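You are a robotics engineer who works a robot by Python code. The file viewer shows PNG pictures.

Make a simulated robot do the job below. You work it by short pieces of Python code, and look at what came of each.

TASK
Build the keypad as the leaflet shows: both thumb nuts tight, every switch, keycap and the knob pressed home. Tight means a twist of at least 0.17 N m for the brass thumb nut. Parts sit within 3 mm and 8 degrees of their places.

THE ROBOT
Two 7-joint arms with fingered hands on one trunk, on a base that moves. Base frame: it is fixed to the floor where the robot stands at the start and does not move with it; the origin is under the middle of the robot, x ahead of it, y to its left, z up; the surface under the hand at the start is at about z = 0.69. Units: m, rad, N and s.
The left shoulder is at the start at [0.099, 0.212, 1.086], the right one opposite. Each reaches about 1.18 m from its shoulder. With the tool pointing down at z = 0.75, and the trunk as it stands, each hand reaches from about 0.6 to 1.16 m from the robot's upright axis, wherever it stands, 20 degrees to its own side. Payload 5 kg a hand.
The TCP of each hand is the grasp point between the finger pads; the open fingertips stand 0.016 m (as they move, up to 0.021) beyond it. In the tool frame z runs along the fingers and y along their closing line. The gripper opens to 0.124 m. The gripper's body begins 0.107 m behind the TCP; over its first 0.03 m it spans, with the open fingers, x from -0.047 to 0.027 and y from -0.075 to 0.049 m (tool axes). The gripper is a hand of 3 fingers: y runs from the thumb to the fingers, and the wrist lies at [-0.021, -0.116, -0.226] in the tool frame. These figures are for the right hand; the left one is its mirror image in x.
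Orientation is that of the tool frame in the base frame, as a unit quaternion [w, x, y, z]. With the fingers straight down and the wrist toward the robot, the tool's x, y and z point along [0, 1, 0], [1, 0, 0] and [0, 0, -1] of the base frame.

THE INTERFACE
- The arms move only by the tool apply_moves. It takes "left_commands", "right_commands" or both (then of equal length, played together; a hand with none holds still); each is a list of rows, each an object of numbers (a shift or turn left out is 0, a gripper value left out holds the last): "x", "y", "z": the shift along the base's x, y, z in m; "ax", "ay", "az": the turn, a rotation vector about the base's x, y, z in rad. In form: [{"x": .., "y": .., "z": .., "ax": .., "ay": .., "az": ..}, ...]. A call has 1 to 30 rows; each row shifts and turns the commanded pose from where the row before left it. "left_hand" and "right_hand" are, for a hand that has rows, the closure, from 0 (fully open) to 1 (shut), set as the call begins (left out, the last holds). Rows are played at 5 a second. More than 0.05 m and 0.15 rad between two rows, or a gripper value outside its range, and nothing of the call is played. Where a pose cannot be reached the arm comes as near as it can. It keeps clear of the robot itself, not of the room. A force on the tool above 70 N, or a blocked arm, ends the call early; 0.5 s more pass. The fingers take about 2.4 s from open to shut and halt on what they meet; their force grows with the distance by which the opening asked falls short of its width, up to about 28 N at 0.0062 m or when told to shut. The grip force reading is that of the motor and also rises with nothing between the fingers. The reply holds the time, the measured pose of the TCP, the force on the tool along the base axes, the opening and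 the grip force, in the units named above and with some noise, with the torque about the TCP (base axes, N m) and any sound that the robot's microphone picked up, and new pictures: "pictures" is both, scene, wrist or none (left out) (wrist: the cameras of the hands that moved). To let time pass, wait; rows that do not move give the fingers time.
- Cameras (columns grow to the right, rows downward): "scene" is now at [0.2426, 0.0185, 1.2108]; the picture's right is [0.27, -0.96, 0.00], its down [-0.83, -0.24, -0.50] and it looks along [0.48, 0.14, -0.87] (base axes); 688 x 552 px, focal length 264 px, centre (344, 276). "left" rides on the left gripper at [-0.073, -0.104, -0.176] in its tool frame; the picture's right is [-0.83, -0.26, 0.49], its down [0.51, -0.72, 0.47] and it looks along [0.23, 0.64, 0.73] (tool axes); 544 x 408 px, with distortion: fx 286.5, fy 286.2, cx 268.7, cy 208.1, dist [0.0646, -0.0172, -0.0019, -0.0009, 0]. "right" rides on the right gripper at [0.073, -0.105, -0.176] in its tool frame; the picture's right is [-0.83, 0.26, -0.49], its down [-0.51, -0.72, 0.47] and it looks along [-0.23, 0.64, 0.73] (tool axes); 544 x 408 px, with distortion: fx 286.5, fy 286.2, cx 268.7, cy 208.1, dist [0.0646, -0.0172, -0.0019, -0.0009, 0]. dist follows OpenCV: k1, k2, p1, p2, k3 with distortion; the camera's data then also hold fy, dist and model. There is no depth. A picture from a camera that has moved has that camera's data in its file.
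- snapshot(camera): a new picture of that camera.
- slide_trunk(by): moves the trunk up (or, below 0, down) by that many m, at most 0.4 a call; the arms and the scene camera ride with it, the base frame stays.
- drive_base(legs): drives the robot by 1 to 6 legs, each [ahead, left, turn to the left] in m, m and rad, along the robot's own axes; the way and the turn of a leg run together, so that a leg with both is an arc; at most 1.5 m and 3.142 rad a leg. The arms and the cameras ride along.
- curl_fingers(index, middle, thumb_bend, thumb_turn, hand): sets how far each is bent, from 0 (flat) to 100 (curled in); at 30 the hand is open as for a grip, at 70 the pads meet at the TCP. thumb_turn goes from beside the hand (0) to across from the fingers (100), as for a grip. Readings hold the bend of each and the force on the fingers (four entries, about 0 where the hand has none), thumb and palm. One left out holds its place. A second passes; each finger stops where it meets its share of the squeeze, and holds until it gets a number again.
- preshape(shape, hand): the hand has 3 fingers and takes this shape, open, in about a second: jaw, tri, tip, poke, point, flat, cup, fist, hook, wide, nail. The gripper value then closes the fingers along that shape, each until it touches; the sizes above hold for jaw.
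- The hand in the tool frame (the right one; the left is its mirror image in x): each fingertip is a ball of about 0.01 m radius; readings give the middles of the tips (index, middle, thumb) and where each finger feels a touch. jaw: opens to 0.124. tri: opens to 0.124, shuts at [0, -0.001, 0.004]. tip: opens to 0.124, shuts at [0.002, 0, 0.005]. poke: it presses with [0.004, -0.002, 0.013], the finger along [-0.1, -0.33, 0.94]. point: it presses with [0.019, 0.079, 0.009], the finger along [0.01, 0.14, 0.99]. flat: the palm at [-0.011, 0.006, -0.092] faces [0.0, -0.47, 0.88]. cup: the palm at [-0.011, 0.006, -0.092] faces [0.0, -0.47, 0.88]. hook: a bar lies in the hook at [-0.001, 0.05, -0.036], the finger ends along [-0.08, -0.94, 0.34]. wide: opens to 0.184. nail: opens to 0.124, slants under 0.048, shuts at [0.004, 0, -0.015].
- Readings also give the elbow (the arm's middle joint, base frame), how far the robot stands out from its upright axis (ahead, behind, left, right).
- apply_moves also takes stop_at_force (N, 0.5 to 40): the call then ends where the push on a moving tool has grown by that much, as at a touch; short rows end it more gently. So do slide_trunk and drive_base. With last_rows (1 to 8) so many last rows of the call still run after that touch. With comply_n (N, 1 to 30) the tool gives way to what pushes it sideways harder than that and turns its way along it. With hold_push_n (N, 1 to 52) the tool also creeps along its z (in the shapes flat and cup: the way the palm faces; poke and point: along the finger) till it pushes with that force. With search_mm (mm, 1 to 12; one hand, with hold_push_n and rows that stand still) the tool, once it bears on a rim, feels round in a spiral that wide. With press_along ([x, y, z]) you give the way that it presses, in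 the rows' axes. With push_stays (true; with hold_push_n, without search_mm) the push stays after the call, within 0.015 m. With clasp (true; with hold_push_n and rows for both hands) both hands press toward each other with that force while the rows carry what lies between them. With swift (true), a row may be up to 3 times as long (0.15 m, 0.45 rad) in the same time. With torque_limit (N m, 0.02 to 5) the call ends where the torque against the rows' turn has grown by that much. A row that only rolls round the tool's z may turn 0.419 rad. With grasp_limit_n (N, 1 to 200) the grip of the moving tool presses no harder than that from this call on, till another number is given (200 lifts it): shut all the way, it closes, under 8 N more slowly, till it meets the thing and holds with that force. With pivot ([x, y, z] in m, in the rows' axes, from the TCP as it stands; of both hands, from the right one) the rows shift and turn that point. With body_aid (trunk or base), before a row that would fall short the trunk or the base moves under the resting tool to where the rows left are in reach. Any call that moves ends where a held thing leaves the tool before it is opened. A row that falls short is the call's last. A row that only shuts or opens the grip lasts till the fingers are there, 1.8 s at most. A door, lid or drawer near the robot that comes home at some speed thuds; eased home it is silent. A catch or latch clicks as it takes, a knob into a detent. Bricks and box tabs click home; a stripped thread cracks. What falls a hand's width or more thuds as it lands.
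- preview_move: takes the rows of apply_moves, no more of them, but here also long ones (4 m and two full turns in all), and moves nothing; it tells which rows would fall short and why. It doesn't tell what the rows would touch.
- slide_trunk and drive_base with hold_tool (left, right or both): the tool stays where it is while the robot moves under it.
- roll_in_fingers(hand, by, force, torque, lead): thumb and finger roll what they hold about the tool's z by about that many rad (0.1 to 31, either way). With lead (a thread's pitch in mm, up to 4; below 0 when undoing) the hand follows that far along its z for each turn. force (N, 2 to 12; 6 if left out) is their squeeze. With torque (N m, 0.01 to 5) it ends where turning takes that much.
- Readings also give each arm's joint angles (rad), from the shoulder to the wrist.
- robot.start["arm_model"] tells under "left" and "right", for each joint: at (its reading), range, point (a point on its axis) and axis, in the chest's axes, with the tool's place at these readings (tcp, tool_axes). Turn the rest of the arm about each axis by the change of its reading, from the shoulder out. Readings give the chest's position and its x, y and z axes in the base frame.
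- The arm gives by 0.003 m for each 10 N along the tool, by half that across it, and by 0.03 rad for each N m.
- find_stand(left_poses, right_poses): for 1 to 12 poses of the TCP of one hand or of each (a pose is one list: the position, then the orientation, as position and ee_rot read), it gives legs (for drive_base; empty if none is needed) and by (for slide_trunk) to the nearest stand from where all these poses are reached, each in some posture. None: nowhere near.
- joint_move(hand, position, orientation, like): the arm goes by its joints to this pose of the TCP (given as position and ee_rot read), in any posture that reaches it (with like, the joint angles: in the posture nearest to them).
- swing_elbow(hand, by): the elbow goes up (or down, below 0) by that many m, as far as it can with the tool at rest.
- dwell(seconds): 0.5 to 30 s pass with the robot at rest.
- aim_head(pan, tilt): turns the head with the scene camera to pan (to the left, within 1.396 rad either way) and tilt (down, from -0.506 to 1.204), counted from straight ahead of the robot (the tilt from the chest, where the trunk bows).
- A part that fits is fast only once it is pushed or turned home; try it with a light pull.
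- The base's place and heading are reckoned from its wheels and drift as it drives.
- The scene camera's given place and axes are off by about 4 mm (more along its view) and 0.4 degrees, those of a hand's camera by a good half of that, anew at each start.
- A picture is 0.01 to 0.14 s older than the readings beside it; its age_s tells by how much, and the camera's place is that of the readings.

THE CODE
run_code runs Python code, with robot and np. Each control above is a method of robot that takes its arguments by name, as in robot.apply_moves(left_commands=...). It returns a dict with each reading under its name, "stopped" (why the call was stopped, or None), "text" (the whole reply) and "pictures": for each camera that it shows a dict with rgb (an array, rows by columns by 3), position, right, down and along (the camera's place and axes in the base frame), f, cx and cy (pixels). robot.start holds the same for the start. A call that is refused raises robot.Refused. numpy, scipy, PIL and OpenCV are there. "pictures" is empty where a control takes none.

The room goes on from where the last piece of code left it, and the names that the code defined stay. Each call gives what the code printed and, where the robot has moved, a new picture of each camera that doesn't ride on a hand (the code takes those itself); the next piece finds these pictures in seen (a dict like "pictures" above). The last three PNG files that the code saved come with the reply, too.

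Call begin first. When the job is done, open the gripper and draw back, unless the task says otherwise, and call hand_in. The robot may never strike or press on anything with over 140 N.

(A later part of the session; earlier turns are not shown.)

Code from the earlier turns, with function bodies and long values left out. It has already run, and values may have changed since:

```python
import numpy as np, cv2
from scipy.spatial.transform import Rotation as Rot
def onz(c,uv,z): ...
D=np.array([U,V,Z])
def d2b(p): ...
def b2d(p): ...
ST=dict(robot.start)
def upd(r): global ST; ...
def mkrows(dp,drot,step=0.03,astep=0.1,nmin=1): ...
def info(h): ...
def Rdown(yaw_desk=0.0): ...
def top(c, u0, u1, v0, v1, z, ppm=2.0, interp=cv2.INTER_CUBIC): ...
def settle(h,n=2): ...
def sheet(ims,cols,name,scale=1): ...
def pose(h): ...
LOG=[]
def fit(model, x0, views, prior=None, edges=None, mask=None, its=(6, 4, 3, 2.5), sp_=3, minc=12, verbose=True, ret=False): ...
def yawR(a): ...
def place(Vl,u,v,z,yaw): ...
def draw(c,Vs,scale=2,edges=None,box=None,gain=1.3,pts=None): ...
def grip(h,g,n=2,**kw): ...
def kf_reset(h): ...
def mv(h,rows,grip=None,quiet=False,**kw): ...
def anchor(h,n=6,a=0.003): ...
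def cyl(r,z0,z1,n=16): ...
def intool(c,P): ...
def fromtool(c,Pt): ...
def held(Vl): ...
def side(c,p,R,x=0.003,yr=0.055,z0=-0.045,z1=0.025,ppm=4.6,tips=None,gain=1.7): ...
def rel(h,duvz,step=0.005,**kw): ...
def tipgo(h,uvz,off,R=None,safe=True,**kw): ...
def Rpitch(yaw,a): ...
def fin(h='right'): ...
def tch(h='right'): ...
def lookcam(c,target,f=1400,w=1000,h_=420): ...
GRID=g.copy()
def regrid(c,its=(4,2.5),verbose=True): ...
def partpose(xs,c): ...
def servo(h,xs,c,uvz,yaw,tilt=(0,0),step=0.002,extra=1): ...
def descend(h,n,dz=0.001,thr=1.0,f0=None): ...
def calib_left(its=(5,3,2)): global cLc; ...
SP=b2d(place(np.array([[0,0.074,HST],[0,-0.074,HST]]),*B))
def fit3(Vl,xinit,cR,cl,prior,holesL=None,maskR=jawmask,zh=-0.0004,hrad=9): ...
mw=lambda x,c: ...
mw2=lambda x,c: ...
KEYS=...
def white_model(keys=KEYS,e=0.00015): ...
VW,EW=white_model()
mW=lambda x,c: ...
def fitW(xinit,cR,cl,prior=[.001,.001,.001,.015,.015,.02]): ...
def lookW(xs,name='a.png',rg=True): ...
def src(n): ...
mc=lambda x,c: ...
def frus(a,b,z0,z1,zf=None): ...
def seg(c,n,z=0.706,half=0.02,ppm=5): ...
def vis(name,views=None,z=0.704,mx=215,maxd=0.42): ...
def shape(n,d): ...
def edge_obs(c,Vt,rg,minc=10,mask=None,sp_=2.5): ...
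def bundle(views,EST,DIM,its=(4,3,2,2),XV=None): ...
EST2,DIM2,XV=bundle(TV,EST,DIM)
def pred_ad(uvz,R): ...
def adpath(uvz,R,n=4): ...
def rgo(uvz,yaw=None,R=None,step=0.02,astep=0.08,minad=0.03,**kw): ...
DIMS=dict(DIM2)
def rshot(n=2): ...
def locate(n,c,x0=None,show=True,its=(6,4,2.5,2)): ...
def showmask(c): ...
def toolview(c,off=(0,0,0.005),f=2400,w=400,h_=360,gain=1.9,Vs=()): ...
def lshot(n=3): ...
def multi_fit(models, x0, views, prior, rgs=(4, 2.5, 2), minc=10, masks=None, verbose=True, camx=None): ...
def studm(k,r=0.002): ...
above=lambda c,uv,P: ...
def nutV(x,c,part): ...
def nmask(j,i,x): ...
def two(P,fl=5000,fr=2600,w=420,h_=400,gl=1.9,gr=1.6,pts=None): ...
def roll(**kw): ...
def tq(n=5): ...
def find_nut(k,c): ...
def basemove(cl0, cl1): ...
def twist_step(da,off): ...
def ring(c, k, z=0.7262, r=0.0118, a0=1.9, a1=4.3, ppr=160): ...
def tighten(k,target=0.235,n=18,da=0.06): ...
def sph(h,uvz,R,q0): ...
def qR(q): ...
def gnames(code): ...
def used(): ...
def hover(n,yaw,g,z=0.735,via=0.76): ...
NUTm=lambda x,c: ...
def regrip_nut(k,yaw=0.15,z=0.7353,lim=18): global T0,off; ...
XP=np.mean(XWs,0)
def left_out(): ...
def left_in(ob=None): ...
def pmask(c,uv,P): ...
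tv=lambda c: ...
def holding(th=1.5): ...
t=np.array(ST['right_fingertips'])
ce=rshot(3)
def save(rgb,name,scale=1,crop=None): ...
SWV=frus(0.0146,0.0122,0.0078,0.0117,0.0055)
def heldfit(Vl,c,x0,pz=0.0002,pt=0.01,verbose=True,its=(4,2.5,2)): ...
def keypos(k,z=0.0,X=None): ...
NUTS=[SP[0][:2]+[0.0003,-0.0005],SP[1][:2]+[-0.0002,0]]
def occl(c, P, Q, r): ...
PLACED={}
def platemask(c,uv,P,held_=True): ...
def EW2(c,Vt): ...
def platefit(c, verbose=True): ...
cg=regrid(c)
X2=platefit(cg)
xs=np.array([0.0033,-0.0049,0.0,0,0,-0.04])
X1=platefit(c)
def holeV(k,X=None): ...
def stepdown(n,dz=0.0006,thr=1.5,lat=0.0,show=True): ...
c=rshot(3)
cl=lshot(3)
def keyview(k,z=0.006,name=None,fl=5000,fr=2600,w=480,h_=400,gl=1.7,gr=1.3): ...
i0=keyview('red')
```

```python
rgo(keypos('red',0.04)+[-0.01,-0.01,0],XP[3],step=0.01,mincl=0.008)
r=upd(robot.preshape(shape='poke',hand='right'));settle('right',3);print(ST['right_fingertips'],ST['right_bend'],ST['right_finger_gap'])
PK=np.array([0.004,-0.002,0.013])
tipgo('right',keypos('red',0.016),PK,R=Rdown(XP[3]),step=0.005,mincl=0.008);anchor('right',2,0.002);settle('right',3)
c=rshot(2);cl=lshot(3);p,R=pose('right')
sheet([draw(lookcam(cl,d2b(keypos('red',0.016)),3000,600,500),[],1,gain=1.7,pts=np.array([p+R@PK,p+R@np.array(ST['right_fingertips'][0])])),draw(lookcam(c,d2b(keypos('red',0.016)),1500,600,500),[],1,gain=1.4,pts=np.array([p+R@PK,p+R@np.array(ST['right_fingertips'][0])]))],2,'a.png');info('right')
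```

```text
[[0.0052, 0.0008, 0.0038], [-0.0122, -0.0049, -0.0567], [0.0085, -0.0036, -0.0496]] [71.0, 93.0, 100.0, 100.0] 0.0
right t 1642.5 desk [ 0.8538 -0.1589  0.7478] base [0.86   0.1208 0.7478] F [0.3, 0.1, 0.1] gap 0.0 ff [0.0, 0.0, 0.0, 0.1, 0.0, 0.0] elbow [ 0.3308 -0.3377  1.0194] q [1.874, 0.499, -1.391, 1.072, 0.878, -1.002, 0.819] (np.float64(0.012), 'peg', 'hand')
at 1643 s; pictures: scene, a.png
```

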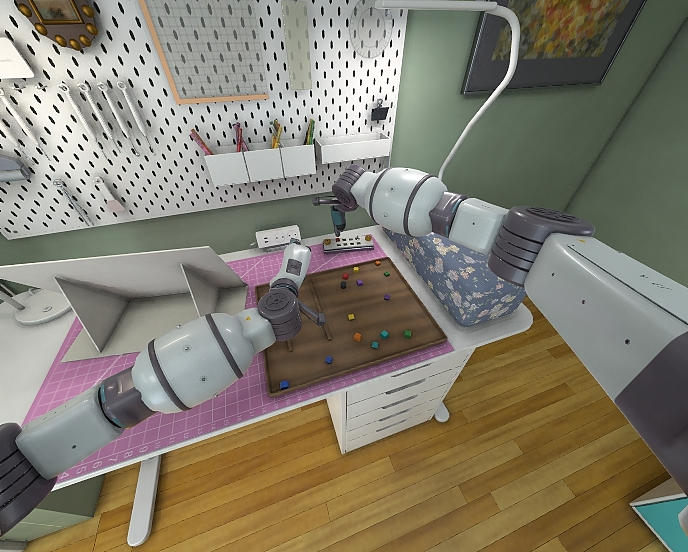

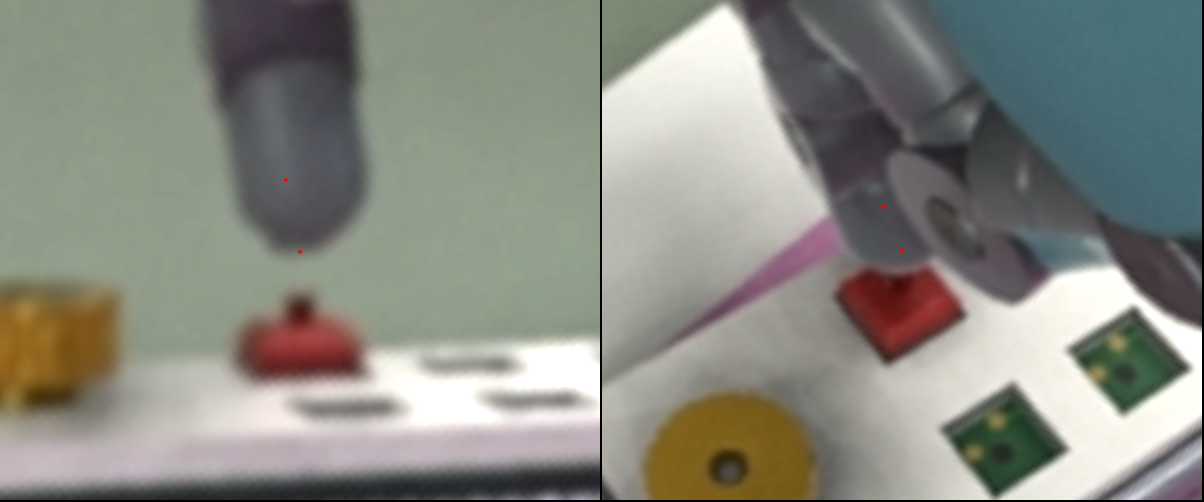

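```python
rel('right',[0.001,0,-0.003],0.002);settle('right',1)
def pressdown(n,dz=0.0007,fmax=20,show=True,stop_click=True):
    out=[];click=False
    for k in range(n):
        r=mv('right',[dict(z=-dz)]+[dict(z=0)]*3);Fm=b2d(np.array(ST['right_mean force']));ff=np.array(ST['right_finger forces'])
        snd=[l for l in r['text'].split('\n') if 'sound' in l.lower() or 'heard' in l.lower() or 'click' in l.lower()]
        if show: print('  z %.4f %.4f'%(pose('right')[0][2],ST['right_position'][2]),Fm.round(1),ff[[0,4]],(np.array(ST['right_fingertips'][0])*1000).round(1),snd if snd else '')
        out.append([pose('right')[0][2],*Fm,ff[0]])
        if snd: click=True
        if r['stopped'] or Fm[2]>fmax or (click and stop_click): break
    return np.array(out),click
o,ck=pressdown(22,fmax=16);tch();sheet(keyview('red',0.01),2,'a.png')
```

```text
z 0.7440 0.7436 [-0.6 -0.2  0. ] [0. 0.] [5.2 0.8 3.8] 
  z 0.7433 0.7442 [ 0.2 -0.5 -0.3] [0. 0.] [5.2 0.8 3.8] 
  z 0.7426 0.7426 [ 0.2 -0.4 -0.2] [0. 0.] [5.2 0.8 3.8] 
  z 0.7419 0.7426 [-0.3  0.2  0.2] [0. 0.] [5.2 0.8 3.8] 
  z 0.7413 0.7421 [0.  0.3 0.2] [0.6 0. ] [5.2 0.8 3.8] 
  z 0.7406 0.7416 [-0.  -0.1  0.8] [1.1 0. ] [4.4 1.1 4.1] 
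  z 0.7399 0.7406 [ 0.3 -0.5  1.9] [1.8 0.1] [4.4 1.1 4.1] 
  SOUND ['heard: snap']
  z 0.7392 0.7402 [ 0.1 -0.2  3.1] [2.6 0.1] [5.  2.3 3.8] ['heard: snap']
   ['right_touch: [[0.0035, -0.0003, 0.0116], -, -]']
at 1651 s; pictures: scene, a.png
```

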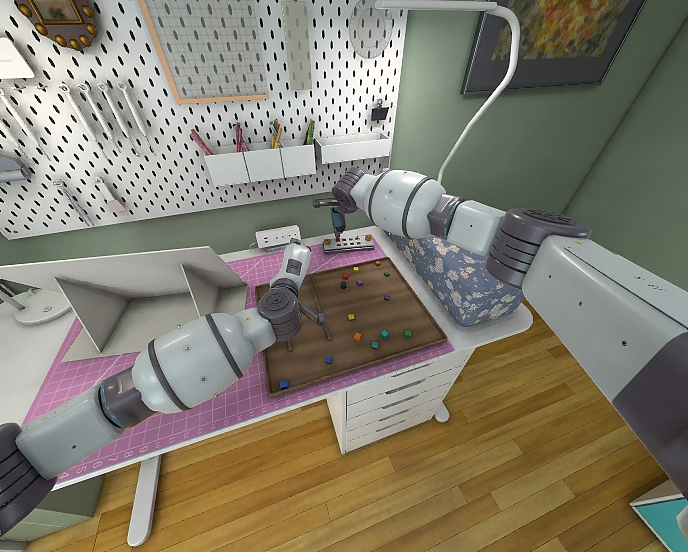

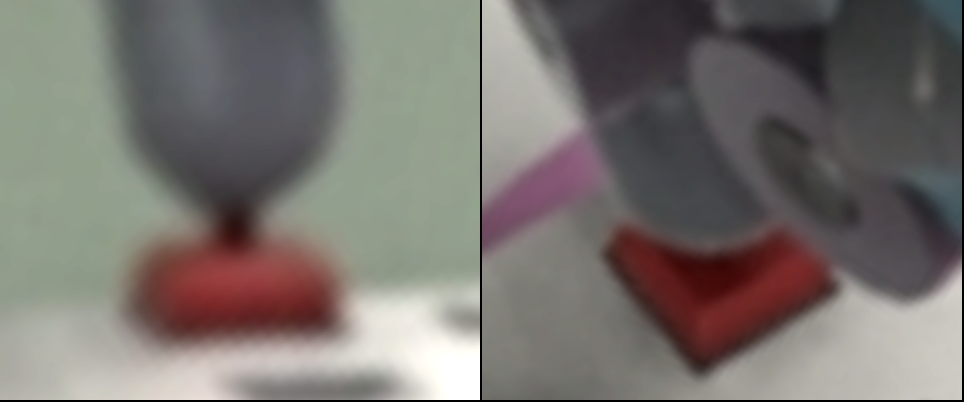

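```python
o,ck=pressdown(14,fmax=11.5,stop_click=False);tch()
rel('right',[0,0,0.022],0.004);settle('right',2)
rgo(keypos('red',0.04)+[-0.01,-0.03,0],XP[3],step=0.01,mincl=0.008);settle('right',2)
i1=keyview('red');sheet([i0[0],i1[0],i1[1]],3,'a.png',1.2)
```

```text
z 0.7385 0.7400 [ 0.3 -0.3  3.6] [3.3 0. ] [4.1 0.8 4.3] 
  z 0.7378 0.7397 [ 0.7 -0.2  4.7] [4.4 0. ] [4.1 0.8 4.3] 
  z 0.7371 0.7390 [0.9 0.  4.7] [3.2 0. ] [3.3 3.9 5. ] 
  z 0.7364 0.7379 [ 3.9 -0.7  4.6] [6.5 0. ] [3.5 2.3 5.5] 
  z 0.7357 0.7398 [ 2.8 -1.1  6. ] [6.2 0. ] [ 4.7 -3.2  2. ] 
  z 0.7350 0.7386 [ 2.  -1.   6.9] [9.4 0. ] [ 4.7 -3.2  2. ] 
  z 0.7343 0.7385 [ 7.8 -4.3  7.5] [16.2  0. ] [ 6.2 -6.3  1.1] 
  z 0.7336 0.7378 [ 7.  -0.1  6.9] [17.1  0.1] [ 5.4 -6.7 -0.3] 
  z 0.7329 0.7387 [ 5.7 -0.   7.6] [12.  0.] [ 6.2 -6.6  1.5] 
  z 0.7322 0.7385 [ 5.6 -0.   8.7] [15.  0.] [ 6.2 -6.6  1.5] 
  z 0.7315 0.7385 [ 5.8 -0.  10. ] [15.5  0. ] [ 5.9 -7.7  0.7] 
  (pose off by 0.0084 0.006 )
  z 0.7386 0.7386 [ 6.3 -0.6 10.4] [16.2  0.1] [ 5.9 -7.7  0.7] 
  z 0.7379 0.7379 [ 8.4 -1.7 11.3] [23.6  0.1] [ 9.2 -8.6  0.5] 
  z 0.7372 0.7390 [ 7.5 -0.9 12.2] [24.7  0. ] [ 5.6 -7.6  0.2] 
   ['right_touch: [[0.0044, -0.0065, 0.0106], -, -]']
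at 1671 s; pictures: scene, a.png
```

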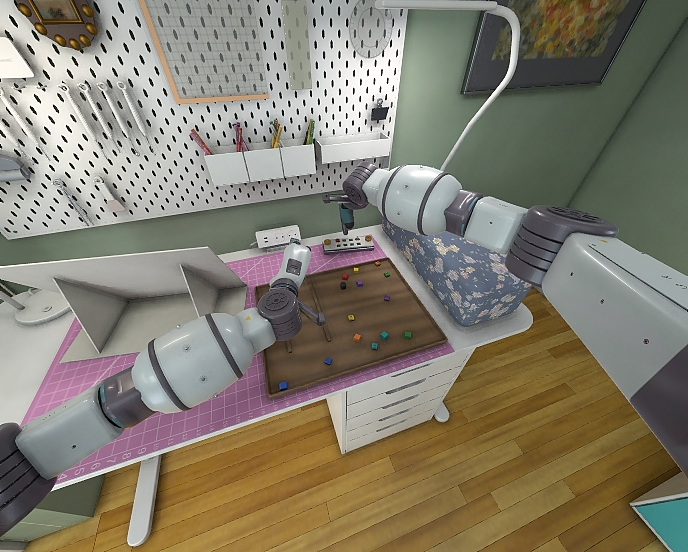

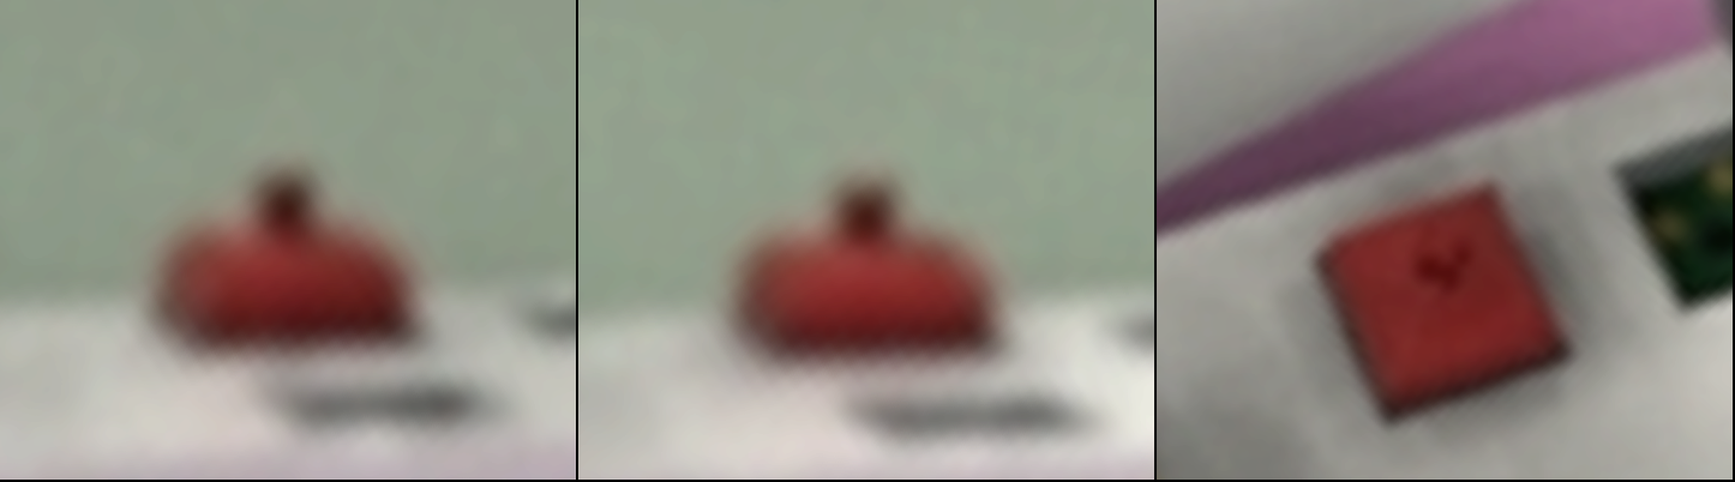

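```python
PLACED['red']=0.010
kf_reset('right');anchor('right',6,0.002)
def survey_plate():
    global XP
    Xs=[]
    for uvz,y in (([0.81,-0.275,0.76],-0.1),([0.775,-0.27,0.755],-0.3)):
        rgo(uvz,y,step=0.015);settle('right',3);c=regrid(rshot(3),verbose=False)
        Xs.append(fit(mW,XP,[c],edges=EW2,mask=lambda c,uv,P:platemask(c,uv,P,False),prior=[0.01,0.01,0.0005,0.1],verbose=False))
    X=np.mean(Xs,0);print('plate',np.round(Xs,4).tolist(),'change',((X-XP)*1000).round(2));XP=X;return c
upd(robot.preshape(shape='nail',hand='right'));grip('right',0.8,2)
c=survey_plate();save(draw(c,[mW(XP,c)],3,edges=EW2,box=(20,90,300,330),gain=1.1),'a.png')
rgo([0.74,-0.24,0.765],0.0);left_out()
def shape(n,d=None):
    d=d or DIMS
    if n[:2]=='s_': return SWV
    if n[:2]=='k_': return frus(d['ka'],d['kb'],0,d['kh'])
    if n[:3]=='nut': return cyl(d['nr'],d['nh']-0.0003,d['nh'],24)
    return cyl(d['br'],0,d['bh'],24)
def approach(n,yaw,h,g=0.8,xo=0.0035,pitch=0.0):
    # bring the nails to h over the floor around part n
    x=np.array(EST2[n]);x[2]=x[2]+np.round((yaw-x[2])/(np.pi/2))*np.pi/2;EST2[n]=x;ims=[]
    hover(n,x[2],g,z=0.716,via=0.745)
    c=rshot(3);x,im=locate(n,c,x);ims.append(im)
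    RR=lambda y:Rpitch(y,pitch);o_=np.array([xo,-0.0005,-0.0053])
    tipgo('right',[x[0],x[1],0.698+0.0135],o_,R=RR(x[2]),step=0.004);settle('right',3)
    c=rshot(3);x,im=locate(n,c,x);ims.append(im)
    tipgo('right',[x[0],x[1],0.698+h+0.003],o_,R=RR(x[2]),step=0.003);settle('right',1)
    descend('right',3,0.001,0.4);settle('right',2)
    c=rshot(3);x,im=locate(n,c,x);ims.append(im);EST2[n]=x
    xt=intool(c,d2b([x[0],x[1],0.698]));print('foot in tool',(xt*1000).round(2));return c,x,xt,ims
c0,x,xt,ims=approach('s_yellow',0,0.0065);sheet(ims,3,'b.png')
```

```text
plate [[0.8314, -0.1874, 0.7191, -0.1682], [0.8314, -0.1873, 0.7191, -0.1683]] change [-0.84  0.33  0.1   5.98]
2 [0.62 0.02 0.88] (np.float64(0.097), 'stand', 'hand') (0.089, 'upper') 0.11 [0.3034 0.5161 0.8759]
2 [0.52 0.08 1.  ] (np.float64(0.089), 'stand', 'tip') (0.155, 'upper') 0.213 [0.335  0.5354 0.9465]
3 [0.47 0.33 1.07] (np.float64(0.121), 'stand', 'fing') (0.298, 'upper') 0.469 [0.1699 0.734  1.0454]
fit n 17 med|e| 0.12 inl 1.00 [ 0.5154 -0.088  -0.1585]
fit n 23 med|e| 0.13 inl 1.00 [ 0.5152 -0.0882 -0.1658]
[([0.0, 0.0, 0.0], -0.5), ([0.0, 0.0, 0.0], 0.5), ([0.0, 0.1, 0.0], -1.1)]
fit n 19 med|e| 0.08 inl 1.00 [ 0.5152 -0.0882 -0.1672]
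foot in tool [ 3.15 -0.53  1.19]
at 1703 s; pictures: scene, a.png, b.png
```

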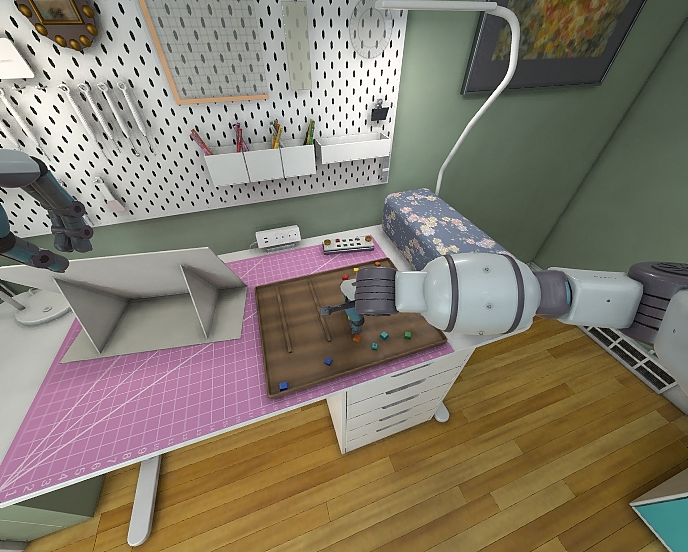

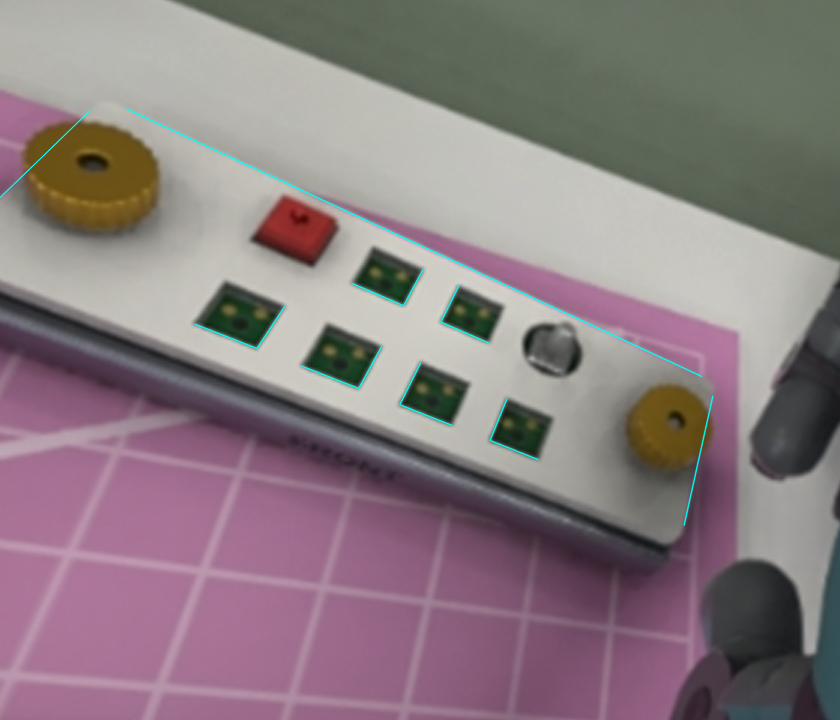

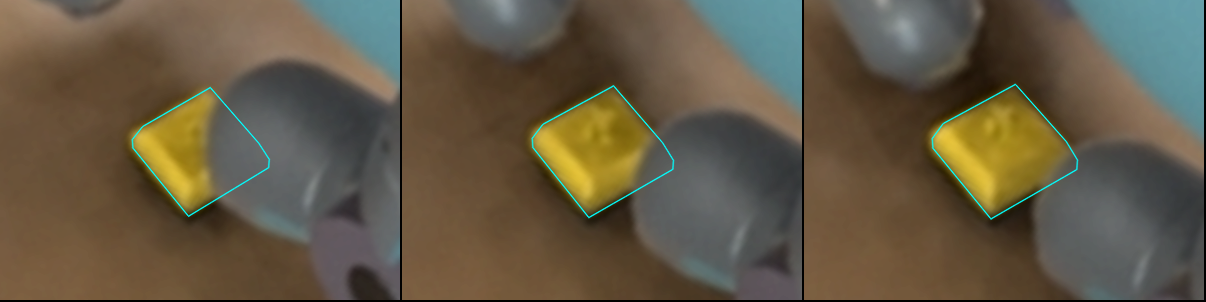

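```python
import re
def touches():
    l=[l for l in LOG[-1][3].split('\n') if l.startswith('right_touch')]
    if not l: return [None]*3
    return eval(re.sub(r'-(?=\s*[,\]])','None',l[0].split(':',1)[1]))
def grasp(lim=4):
    grip('right',1.0,8,grasp_limit_n=lim);grip('right',1.0,3);fin();holding();Ts=[touches()]
    for d in (0.0015,0.0015,0.001):
        mv('right',[dict(z=d),dict(z=0)]);Ts.append(touches())
    settle('right',2);ca=rshot(2);mv('right',[dict(z=0.001),dict(z=-0.001)]*2+[dict(z=0)]*4);Ts.append(touches());holding();cb=rshot(3)
    ti=np.mean([t[0] for t in Ts if t[0]],0);tt=np.mean([t[2] for t in Ts if t[2]],0);print('touch index',(ti*1000).round(1),'thumb',(tt*1000).round(1));fin()
    return ca,cb,(ti+tt)/2
def carry(uvz,R,z=0.752):
    p=b2d(pose('right')[0]);rel('right',[0,0,max(z-p[2],0)],0.008);holding();p=b2d(pose('right')[0]);tgt=np.array([uvz[0]-0.012,uvz[1],z])
    k=int(np.ceil(np.linalg.norm(tgt-p)/0.13));R0_=pose('right')[1];dr=Rot.from_matrix(R@R0_.T).as_rotvec()
    for i in range(1,k+1): rgo(p+(tgt-p)*i/k,R=Rot.from_rotvec(dr*i/k).as_matrix()@R0_,step=0.016,astep=0.07,mincl=0.008,minad=0.02);holding()
ca,cb,tm=grasp()
tv=lambda c,Vs=(),g=1.7:toolview(c,(0.0035,-0.001,-0.006),f=2600,w=400,h_=400,Vs=Vs,gain=g)
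xs=np.array([xt[0],tm[1]-0.0008,xt[2],0,0,-0.02]);xf=heldfit(SWV,cb,xs)
carry(keypos('yellow'),Rdown(XP[3]))
tipgo('right',keypos('yellow',0.022),xs[:3],R=Rdown(XP[3]),step=0.008,mincl=0.008)
tipgo('right',keypos('yellow',0.005),xs[:3],R=Rdown(XP[3]),step=0.004,mincl=0.008);anchor('right',2,0.0015);settle('right',3);holding()
c=rshot(3);xf2=heldfit(SWV,c,xs);X1=platefit(c);cg=regrid(c);X2=platefit(cg)
print('foot-hole',(b2d(fromtool(c,xs[:3]))-keypos('yellow',0,X1))*1000,(b2d(fromtool(cg,xs[:3]))-keypos('yellow',0,X2))*1000)
sheet([tv(c0,[held(SWV)(np.r_[xt,0,0,0],c0)]),tv(ca),tv(cb,[held(SWV)(xs,cb)]),tv(c,[held(SWV)(xs,c)],1.4)],4,'a.png');save(draw(c,[mW(X1,c)],4,edges=EW2,box=(120,180,310,340),gain=1.3),'b.png')
```

```text
gap 0.0056 ff [4.3, 0.1, 0.0, 0.1, 4.4, 0.0] tips [[6.2, 10.4, -13.7], [1.6, -17.1, -16.0]] z 0.6994 F [-0.5, 0.1, 0.4] grip 4.0 t 1706.3
touch index [-0.1  4.8 -5.2] thumb [-2.8 -9.8 -5.1]
  gap 0.0053 ff [4.4, 0.0, 0.0, 0.0, 4.3, 0.0] tips [[5.5, 12.1, -13.7], [2.8, -17.0, -16.3]] z 0.7031 F [-0.8, -0.5, 0.4] grip 4.2 t 1710.1
fit n 16 med|e| 0.07 inl 1.00 [ 0.0038 -0.0024  0.0012 -0.0001 -0.0002  0.0818]
fit n 20 med|e| 0.11 inl 1.00 [ 0.0039 -0.0052  0.0012 -0.0002  0.0003  0.0338]
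fit n 84 med|e| 0.06 inl 1.00 [ 0.8287 -0.1855  0.7191 -0.1695]
  regrid n 98 tool shift [ 2.86 -1.65 -0.44] rot [-3.1 -4.2  1.2]
fit n 81 med|e| 0.06 inl 1.00 [ 0.8314 -0.1871  0.719  -0.1684]
foot-hole [ 2.3928 -1.4517  4.7781] [ 2.5728 -1.4853  4.4776]
at 1721 s; pictures: scene, a.png, b.png
```

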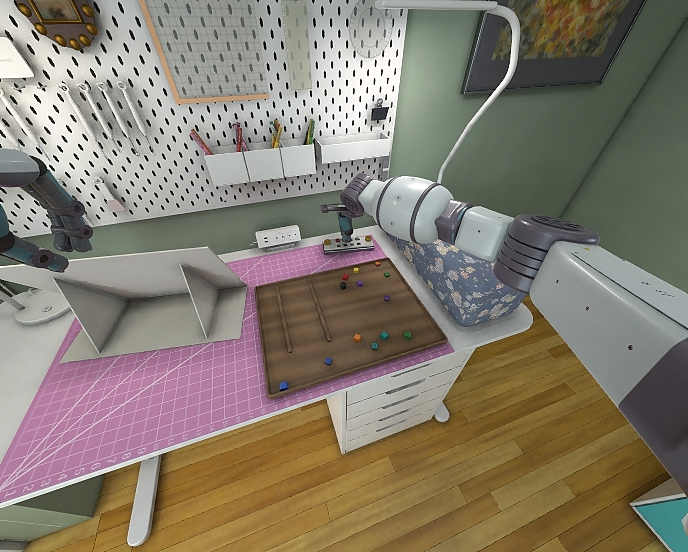

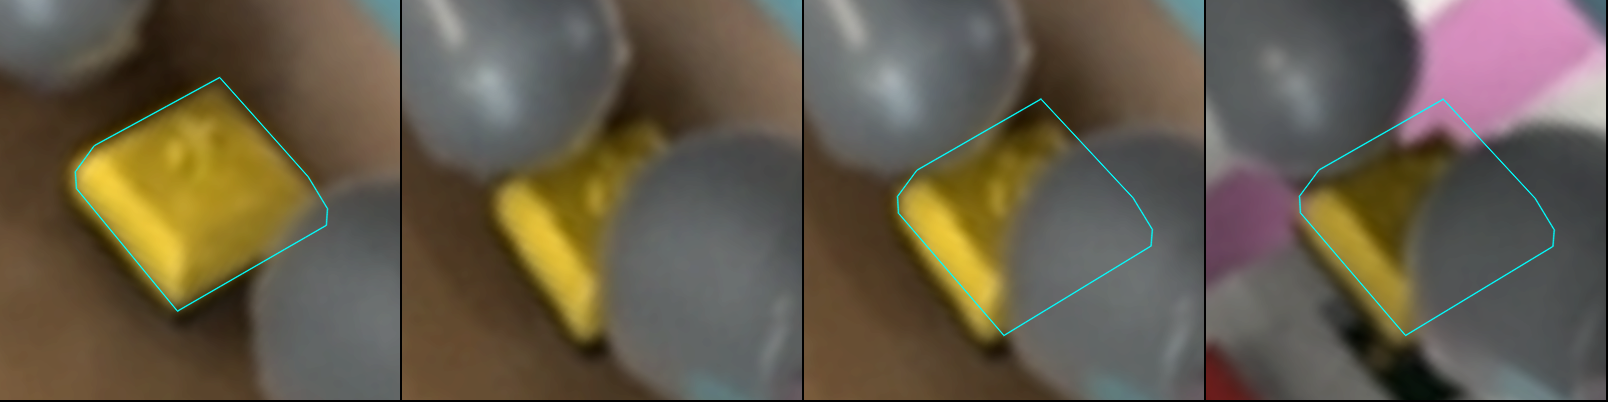

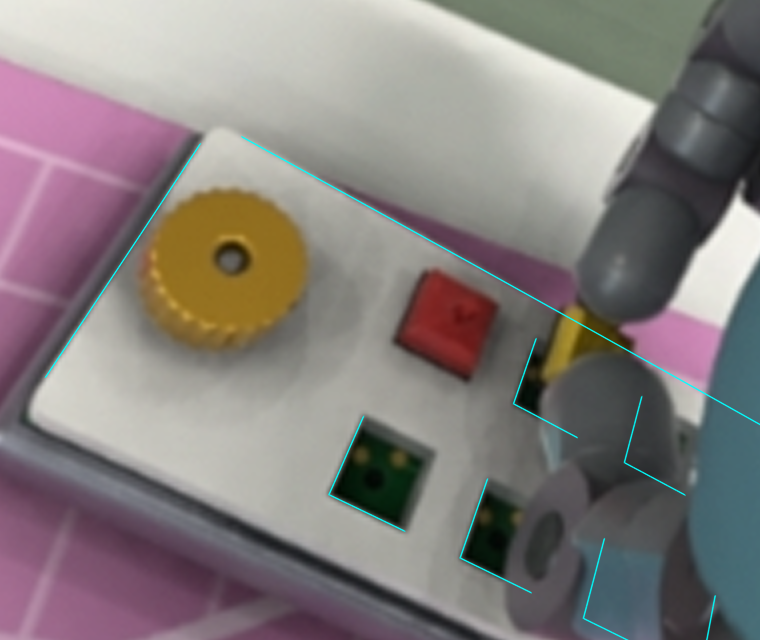

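```python
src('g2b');print(GRID)
def align(k,xs,z,c=None,n=2,tol=0.00035):
    for i in range(n):
        c=rshot(3);X1=platefit(c,False);e=b2d(fromtool(c,xs[:3]))-keypos(k,z,X1);print('  align err',(e*1000).round(2),X1.round(4))
        if i and np.abs(e[:2]).max()<tol and abs(e[2])<0.0006: break
        pc,Rc=partpose(xs,c);Rt_=D.T@yawR(X1[3]);dR=Rt_@Rc.T;p,R=c['tool'];pn=d2b(keypos(k,z,X1))-dR@(pc-p);dr=Rot.from_matrix(dR).as_rotvec()
        if np.linalg.norm(dr)<0.008: dr=np.zeros(3);pn=p-d2b(e)
        mv('right',mkrows(pn-p,dr,0.002,0.02)+[dict(x=0)]*3);holding()
    return c,X1
def insert(k,xs,X1,depth=0.0068,fmax=4.5,dz=0.0006,show=True):
    F=np.zeros(3);snap=False
    for i in range(30):
        d=np.where(np.abs(F[:2])>0.7,np.clip(F[:2]*0.00025,-0.0003,0.0003),0);w=d2b([*d,-dz])
        r=mv('right',[dict(x=float(w[0]),y=float(w[1]),z=float(w[2]))]+[dict(z=0)]*4);F=b2d(np.array(ST['right_mean force']));ff=np.array(ST['right_finger forces'])
        p,R=pose('right');zf=(p+R@xs[:3])[2]-0.7187;snap='heard' in r['text']
        if show: print('  foot z %.1f'%(zf*1000),F.round(1),ff[[0,4]])
        if r['stopped'] or snap or F[2]>fmax or zf<-depth or (F[2]>1.8 and zf>-0.003): break
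    return snap,zf
xs=np.array([0.0030,-0.0044,0.0012,0,0,-0.03])
c,X1=align('yellow',xs,0.002,n=3)
sn,zf=insert('yellow',xs,X1);tch();c=rshot(2);sheet([tv(c,g=1.4),draw(c,[],3,box=(170,200,310,333),gain=1.3)],2,'a.png')
```

```text
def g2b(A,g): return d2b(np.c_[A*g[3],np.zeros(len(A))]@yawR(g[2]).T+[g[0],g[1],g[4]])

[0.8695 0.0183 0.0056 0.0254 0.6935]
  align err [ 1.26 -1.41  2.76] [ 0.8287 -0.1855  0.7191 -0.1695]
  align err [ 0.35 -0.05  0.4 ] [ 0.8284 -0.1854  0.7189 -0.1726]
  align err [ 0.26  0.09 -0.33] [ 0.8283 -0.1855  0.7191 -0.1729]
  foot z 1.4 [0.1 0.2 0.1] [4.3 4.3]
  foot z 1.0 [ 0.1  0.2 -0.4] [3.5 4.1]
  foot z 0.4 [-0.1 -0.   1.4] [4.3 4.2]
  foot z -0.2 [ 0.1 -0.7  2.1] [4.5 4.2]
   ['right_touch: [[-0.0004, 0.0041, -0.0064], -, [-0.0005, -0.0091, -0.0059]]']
at 1728 s; pictures: scene, a.png
```

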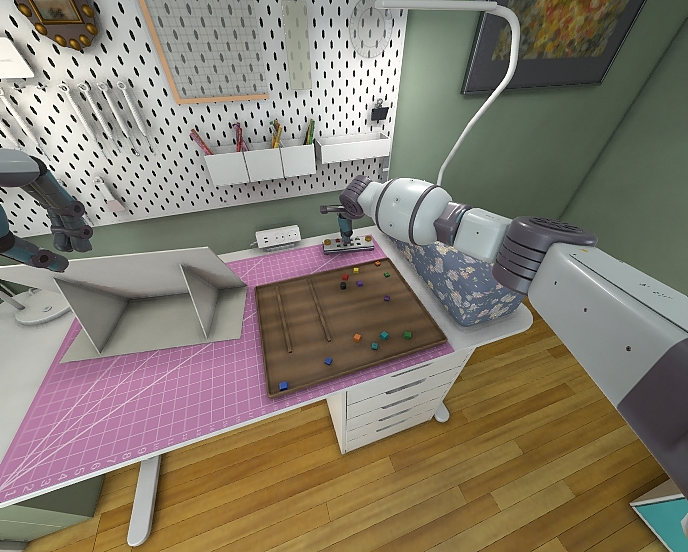

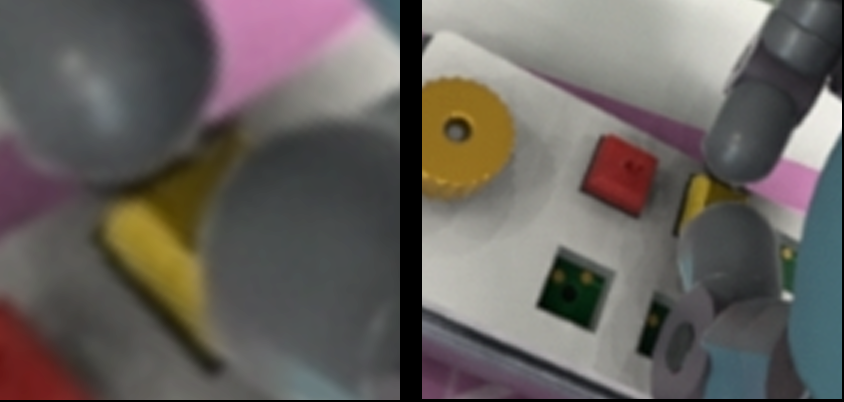

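```python
rel('right',[0,0,0.005],0.002);settle('right',2);holding();ck=rshot(3)
dXY=X1[:2]-XP[:2];print(dXY);XPw=XP.copy();XP=np.r_[X1[:2],XP[2],-0.170];GRID[:2]+=dXY;NUTS=[n+dXY for n in NUTS]
for n in EST2:
    if n not in ('s_yellow',): EST2[n]=np.array(EST2[n])+[*dXY,0]
left_in();anchor('left',4,0.002);settle('left',3);calib_left();holding()
cl=lshot(4);a=draw(lookcam(cl,d2b(keypos('yellow',0.006)),6000,700,500),[],1,gain=1.8)
rel('right',[0,0,0.025],0.006);rgo([0.76,-0.17,0.755],0.3,step=0.015,astep=0.06,minad=0.02,mincl=0.008)
rgo([0.69,-0.13,0.77],0.95,step=0.015,astep=0.06,minad=0.02);anchor('right',2,0.002);settle('right',2);fin();tch()
cl=lshot(5);p,R=pose('right');t=np.array(ST['right_fingertips']);ce=rshot(3)
sheet([a,side(cl,p,R,x=0.0035,yr=0.022,z0=-0.025,z1=0.008,ppm=16,tips=t[[0,2]],gain=2.0)],2,'a.png');sheet([tv(ck),tv(ce)],2,'b.png')
```

```text
[-0.0031  0.0018]
3 [0.52 0.08 1.  ] (np.float64(0.089), 'stand', 'tip') (0.155, 'upper') 0.213 [0.3348 0.534  0.946 ]
2 [0.62 0.02 0.88] (np.float64(0.1), 'stand', 'hand') (0.091, 'upper') 0.112 [0.3018 0.5134 0.8777]
4 [0.7115 0.0258 0.7808] (np.float64(0.043), 'stand', 'fore') (0.031, 'cam') 0.071 [0.2975 0.4957 0.8497]
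left cal n 168 [-1.9  0.8 -2.9 -1.7  0.2 -1.2] 0.06826580885615713
STOPPED: stopped in row 8 (right hand): the held thing left the tool; the commanded pose is now the measured one
Traceback (most recent call last):
  File "code170", line 7, in <module>
    rel('right',[0,0,0.025],0.006);rgo([0.76,-0.17,0.755],0.3,step=0.015,astep=0.06,minad=0.02,mincl=0.008)
                                   ~~~^^^^^^^^^^^^^^^^^^^^^^^^^^^^^^^^^^^^^^^^^^^^^^^^^^^^^^^^^^^^^^^^^^^^^
  File "code120", line 8, in rgo
    return safe_go('right',uvz,R=R,step=step,astep=astep,**kw)
  File "code38", line 12, in safe_go
    if r['stopped']: raise RuntimeError('stopped '+r['stopped'])
                     ^^^^^^^^^^^^^^^^^^^^^^^^^^^^^^^^^^^^^^^^^^^
RuntimeError: stopped stopped in row 8 (right hand): the held thing left the tool; the commanded pose is now the measured one
at 1745 s; pictures: scene
```

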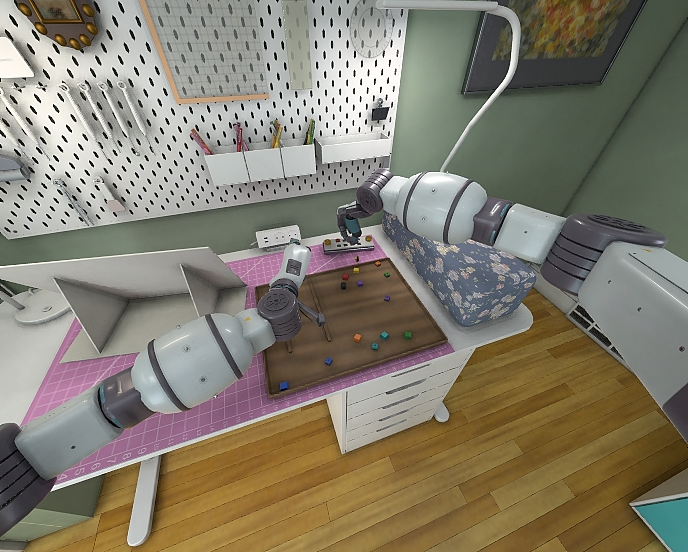

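```python
fin();grip('right',0.8,3);kf_reset('right');anchor('right',4,0.002);settle('right',2);info('right')
cl=lshot(3);c=rshot(2)
sheet([a,tv(ck)],2,'a.png');sheet([draw(cl,[],1.5,gain=1.5),draw(c,[],1.5,gain=1.2)],2,'b.png')
```

```text
gap 0.0003 ff [0.0, 0.0, 0.1, 0.0, 0.1, 0.1] tips [[6.0, 7.5, -13.9], [2.5, -10.6, -16.3]] z 0.7535 F [-1.1, 1.0, 0.3] grip 1.8 t 1744.6
right t 1748.5 desk [ 0.7889 -0.1727  0.754 ] base [0.8029 0.0872 0.754 ] F [-1.0, 0.8, 0.4] gap 0.0237 ff [0.1, 0.0, 0.1, 0.0, 0.1, 0.1] elbow [ 0.2844 -0.4051  1.0175] q [1.841, 0.675, -1.374, 1.311, 1.019, -0.925, 0.536] (np.float64(0.064), 'peg', 'hand')
at 1749 s; pictures: scene, a.png, b.png
```

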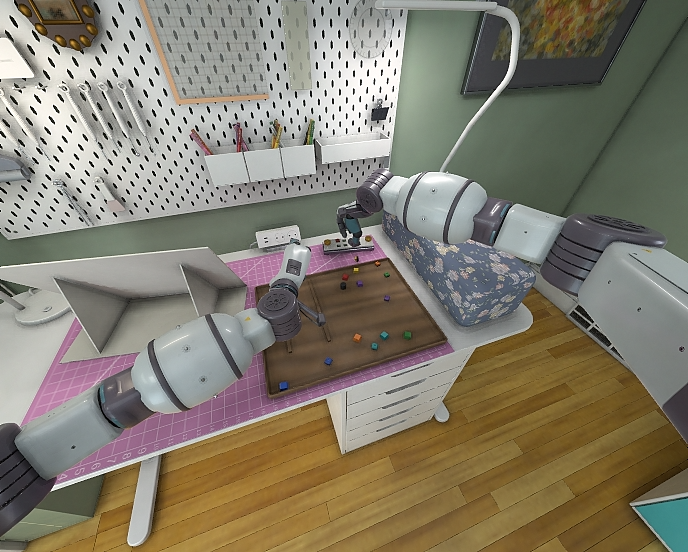

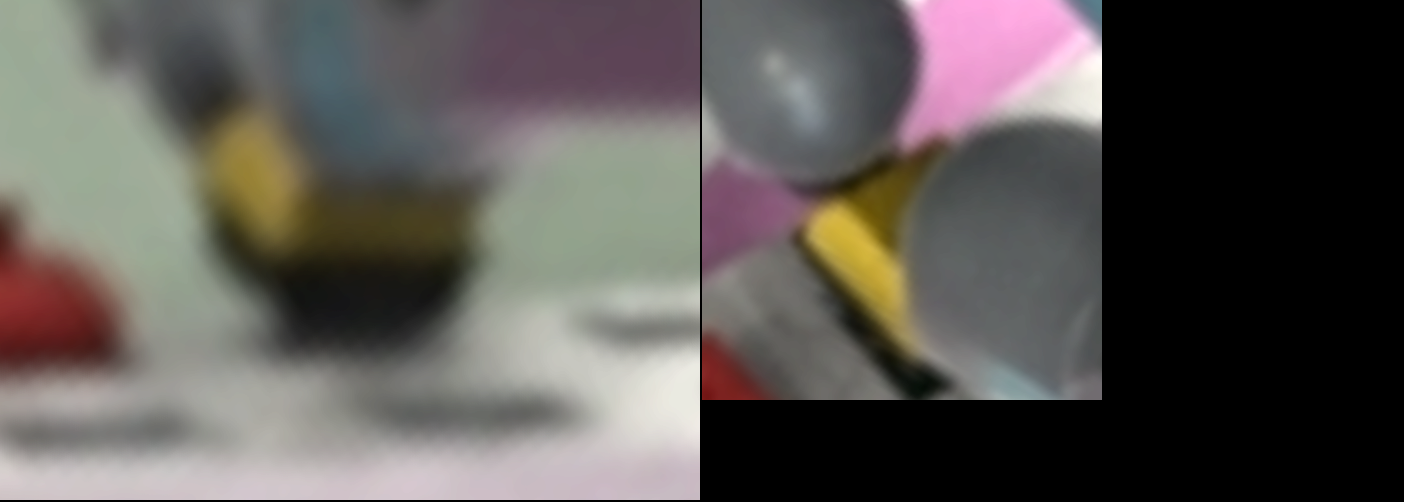

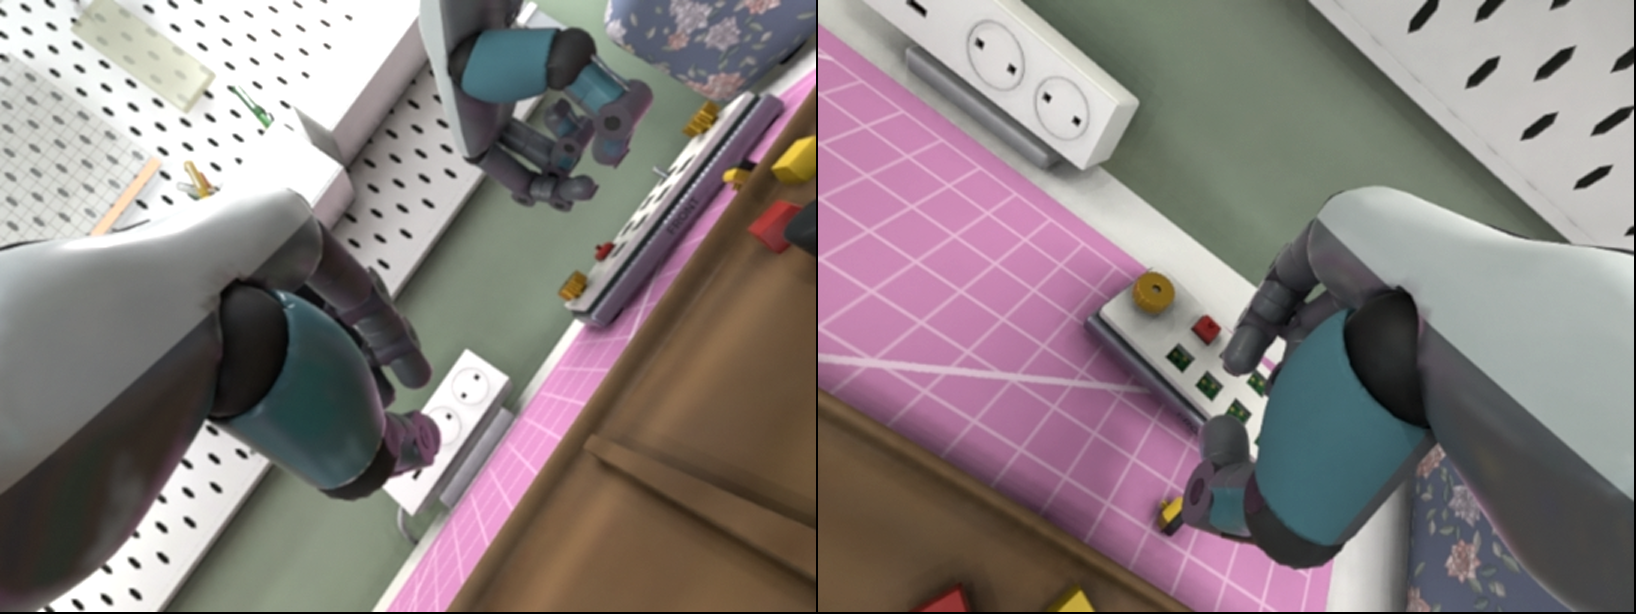

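```python
q0=b2d(onz(c,np.array([(1170-818)/1.5,516/1.5]),0.701))[0];print(q0)
VS=[]
for d,y in (([0.0,-0.05],0.0),([-0.03,-0.04],-0.6),([0.02,-0.035],0.55)):
    rgo([q0[0]+d[0],q0[1]+d[1],0.745],y,step=0.015);settle('right',3);VS.append(regrid(rshot(3)))
cl=lshot(4)
sheet([draw(lookcam(c_,d2b(q0),2600,450,450),[],1,gain=1.4) for c_ in VS]+[draw(lookcam(cl,d2b(q0),3500,450,450),[],1,gain=1.6)],4,'a.png')
sheet([top(c_,q0[0]-0.035,q0[0]+0.075,q0[1]-0.05,q0[1]+0.05,0.701,5) for c_ in VS],3,'b.png')
```

```text
[ 0.7492 -0.1899  0.701 ]
  regrid n 197 tool shift [-0.23  0.61 -0.16] rot [0.1 2.  4.4]
  regrid n 127 tool shift [-0.74 -0.71  0.03] rot [-2.8  2.5  4.2]
  regrid n 348 tool shift [-1.05  1.96  0.03] rot [-2.   0.3  3.6]
at 1758 s; pictures: scene, a.png, b.png
```

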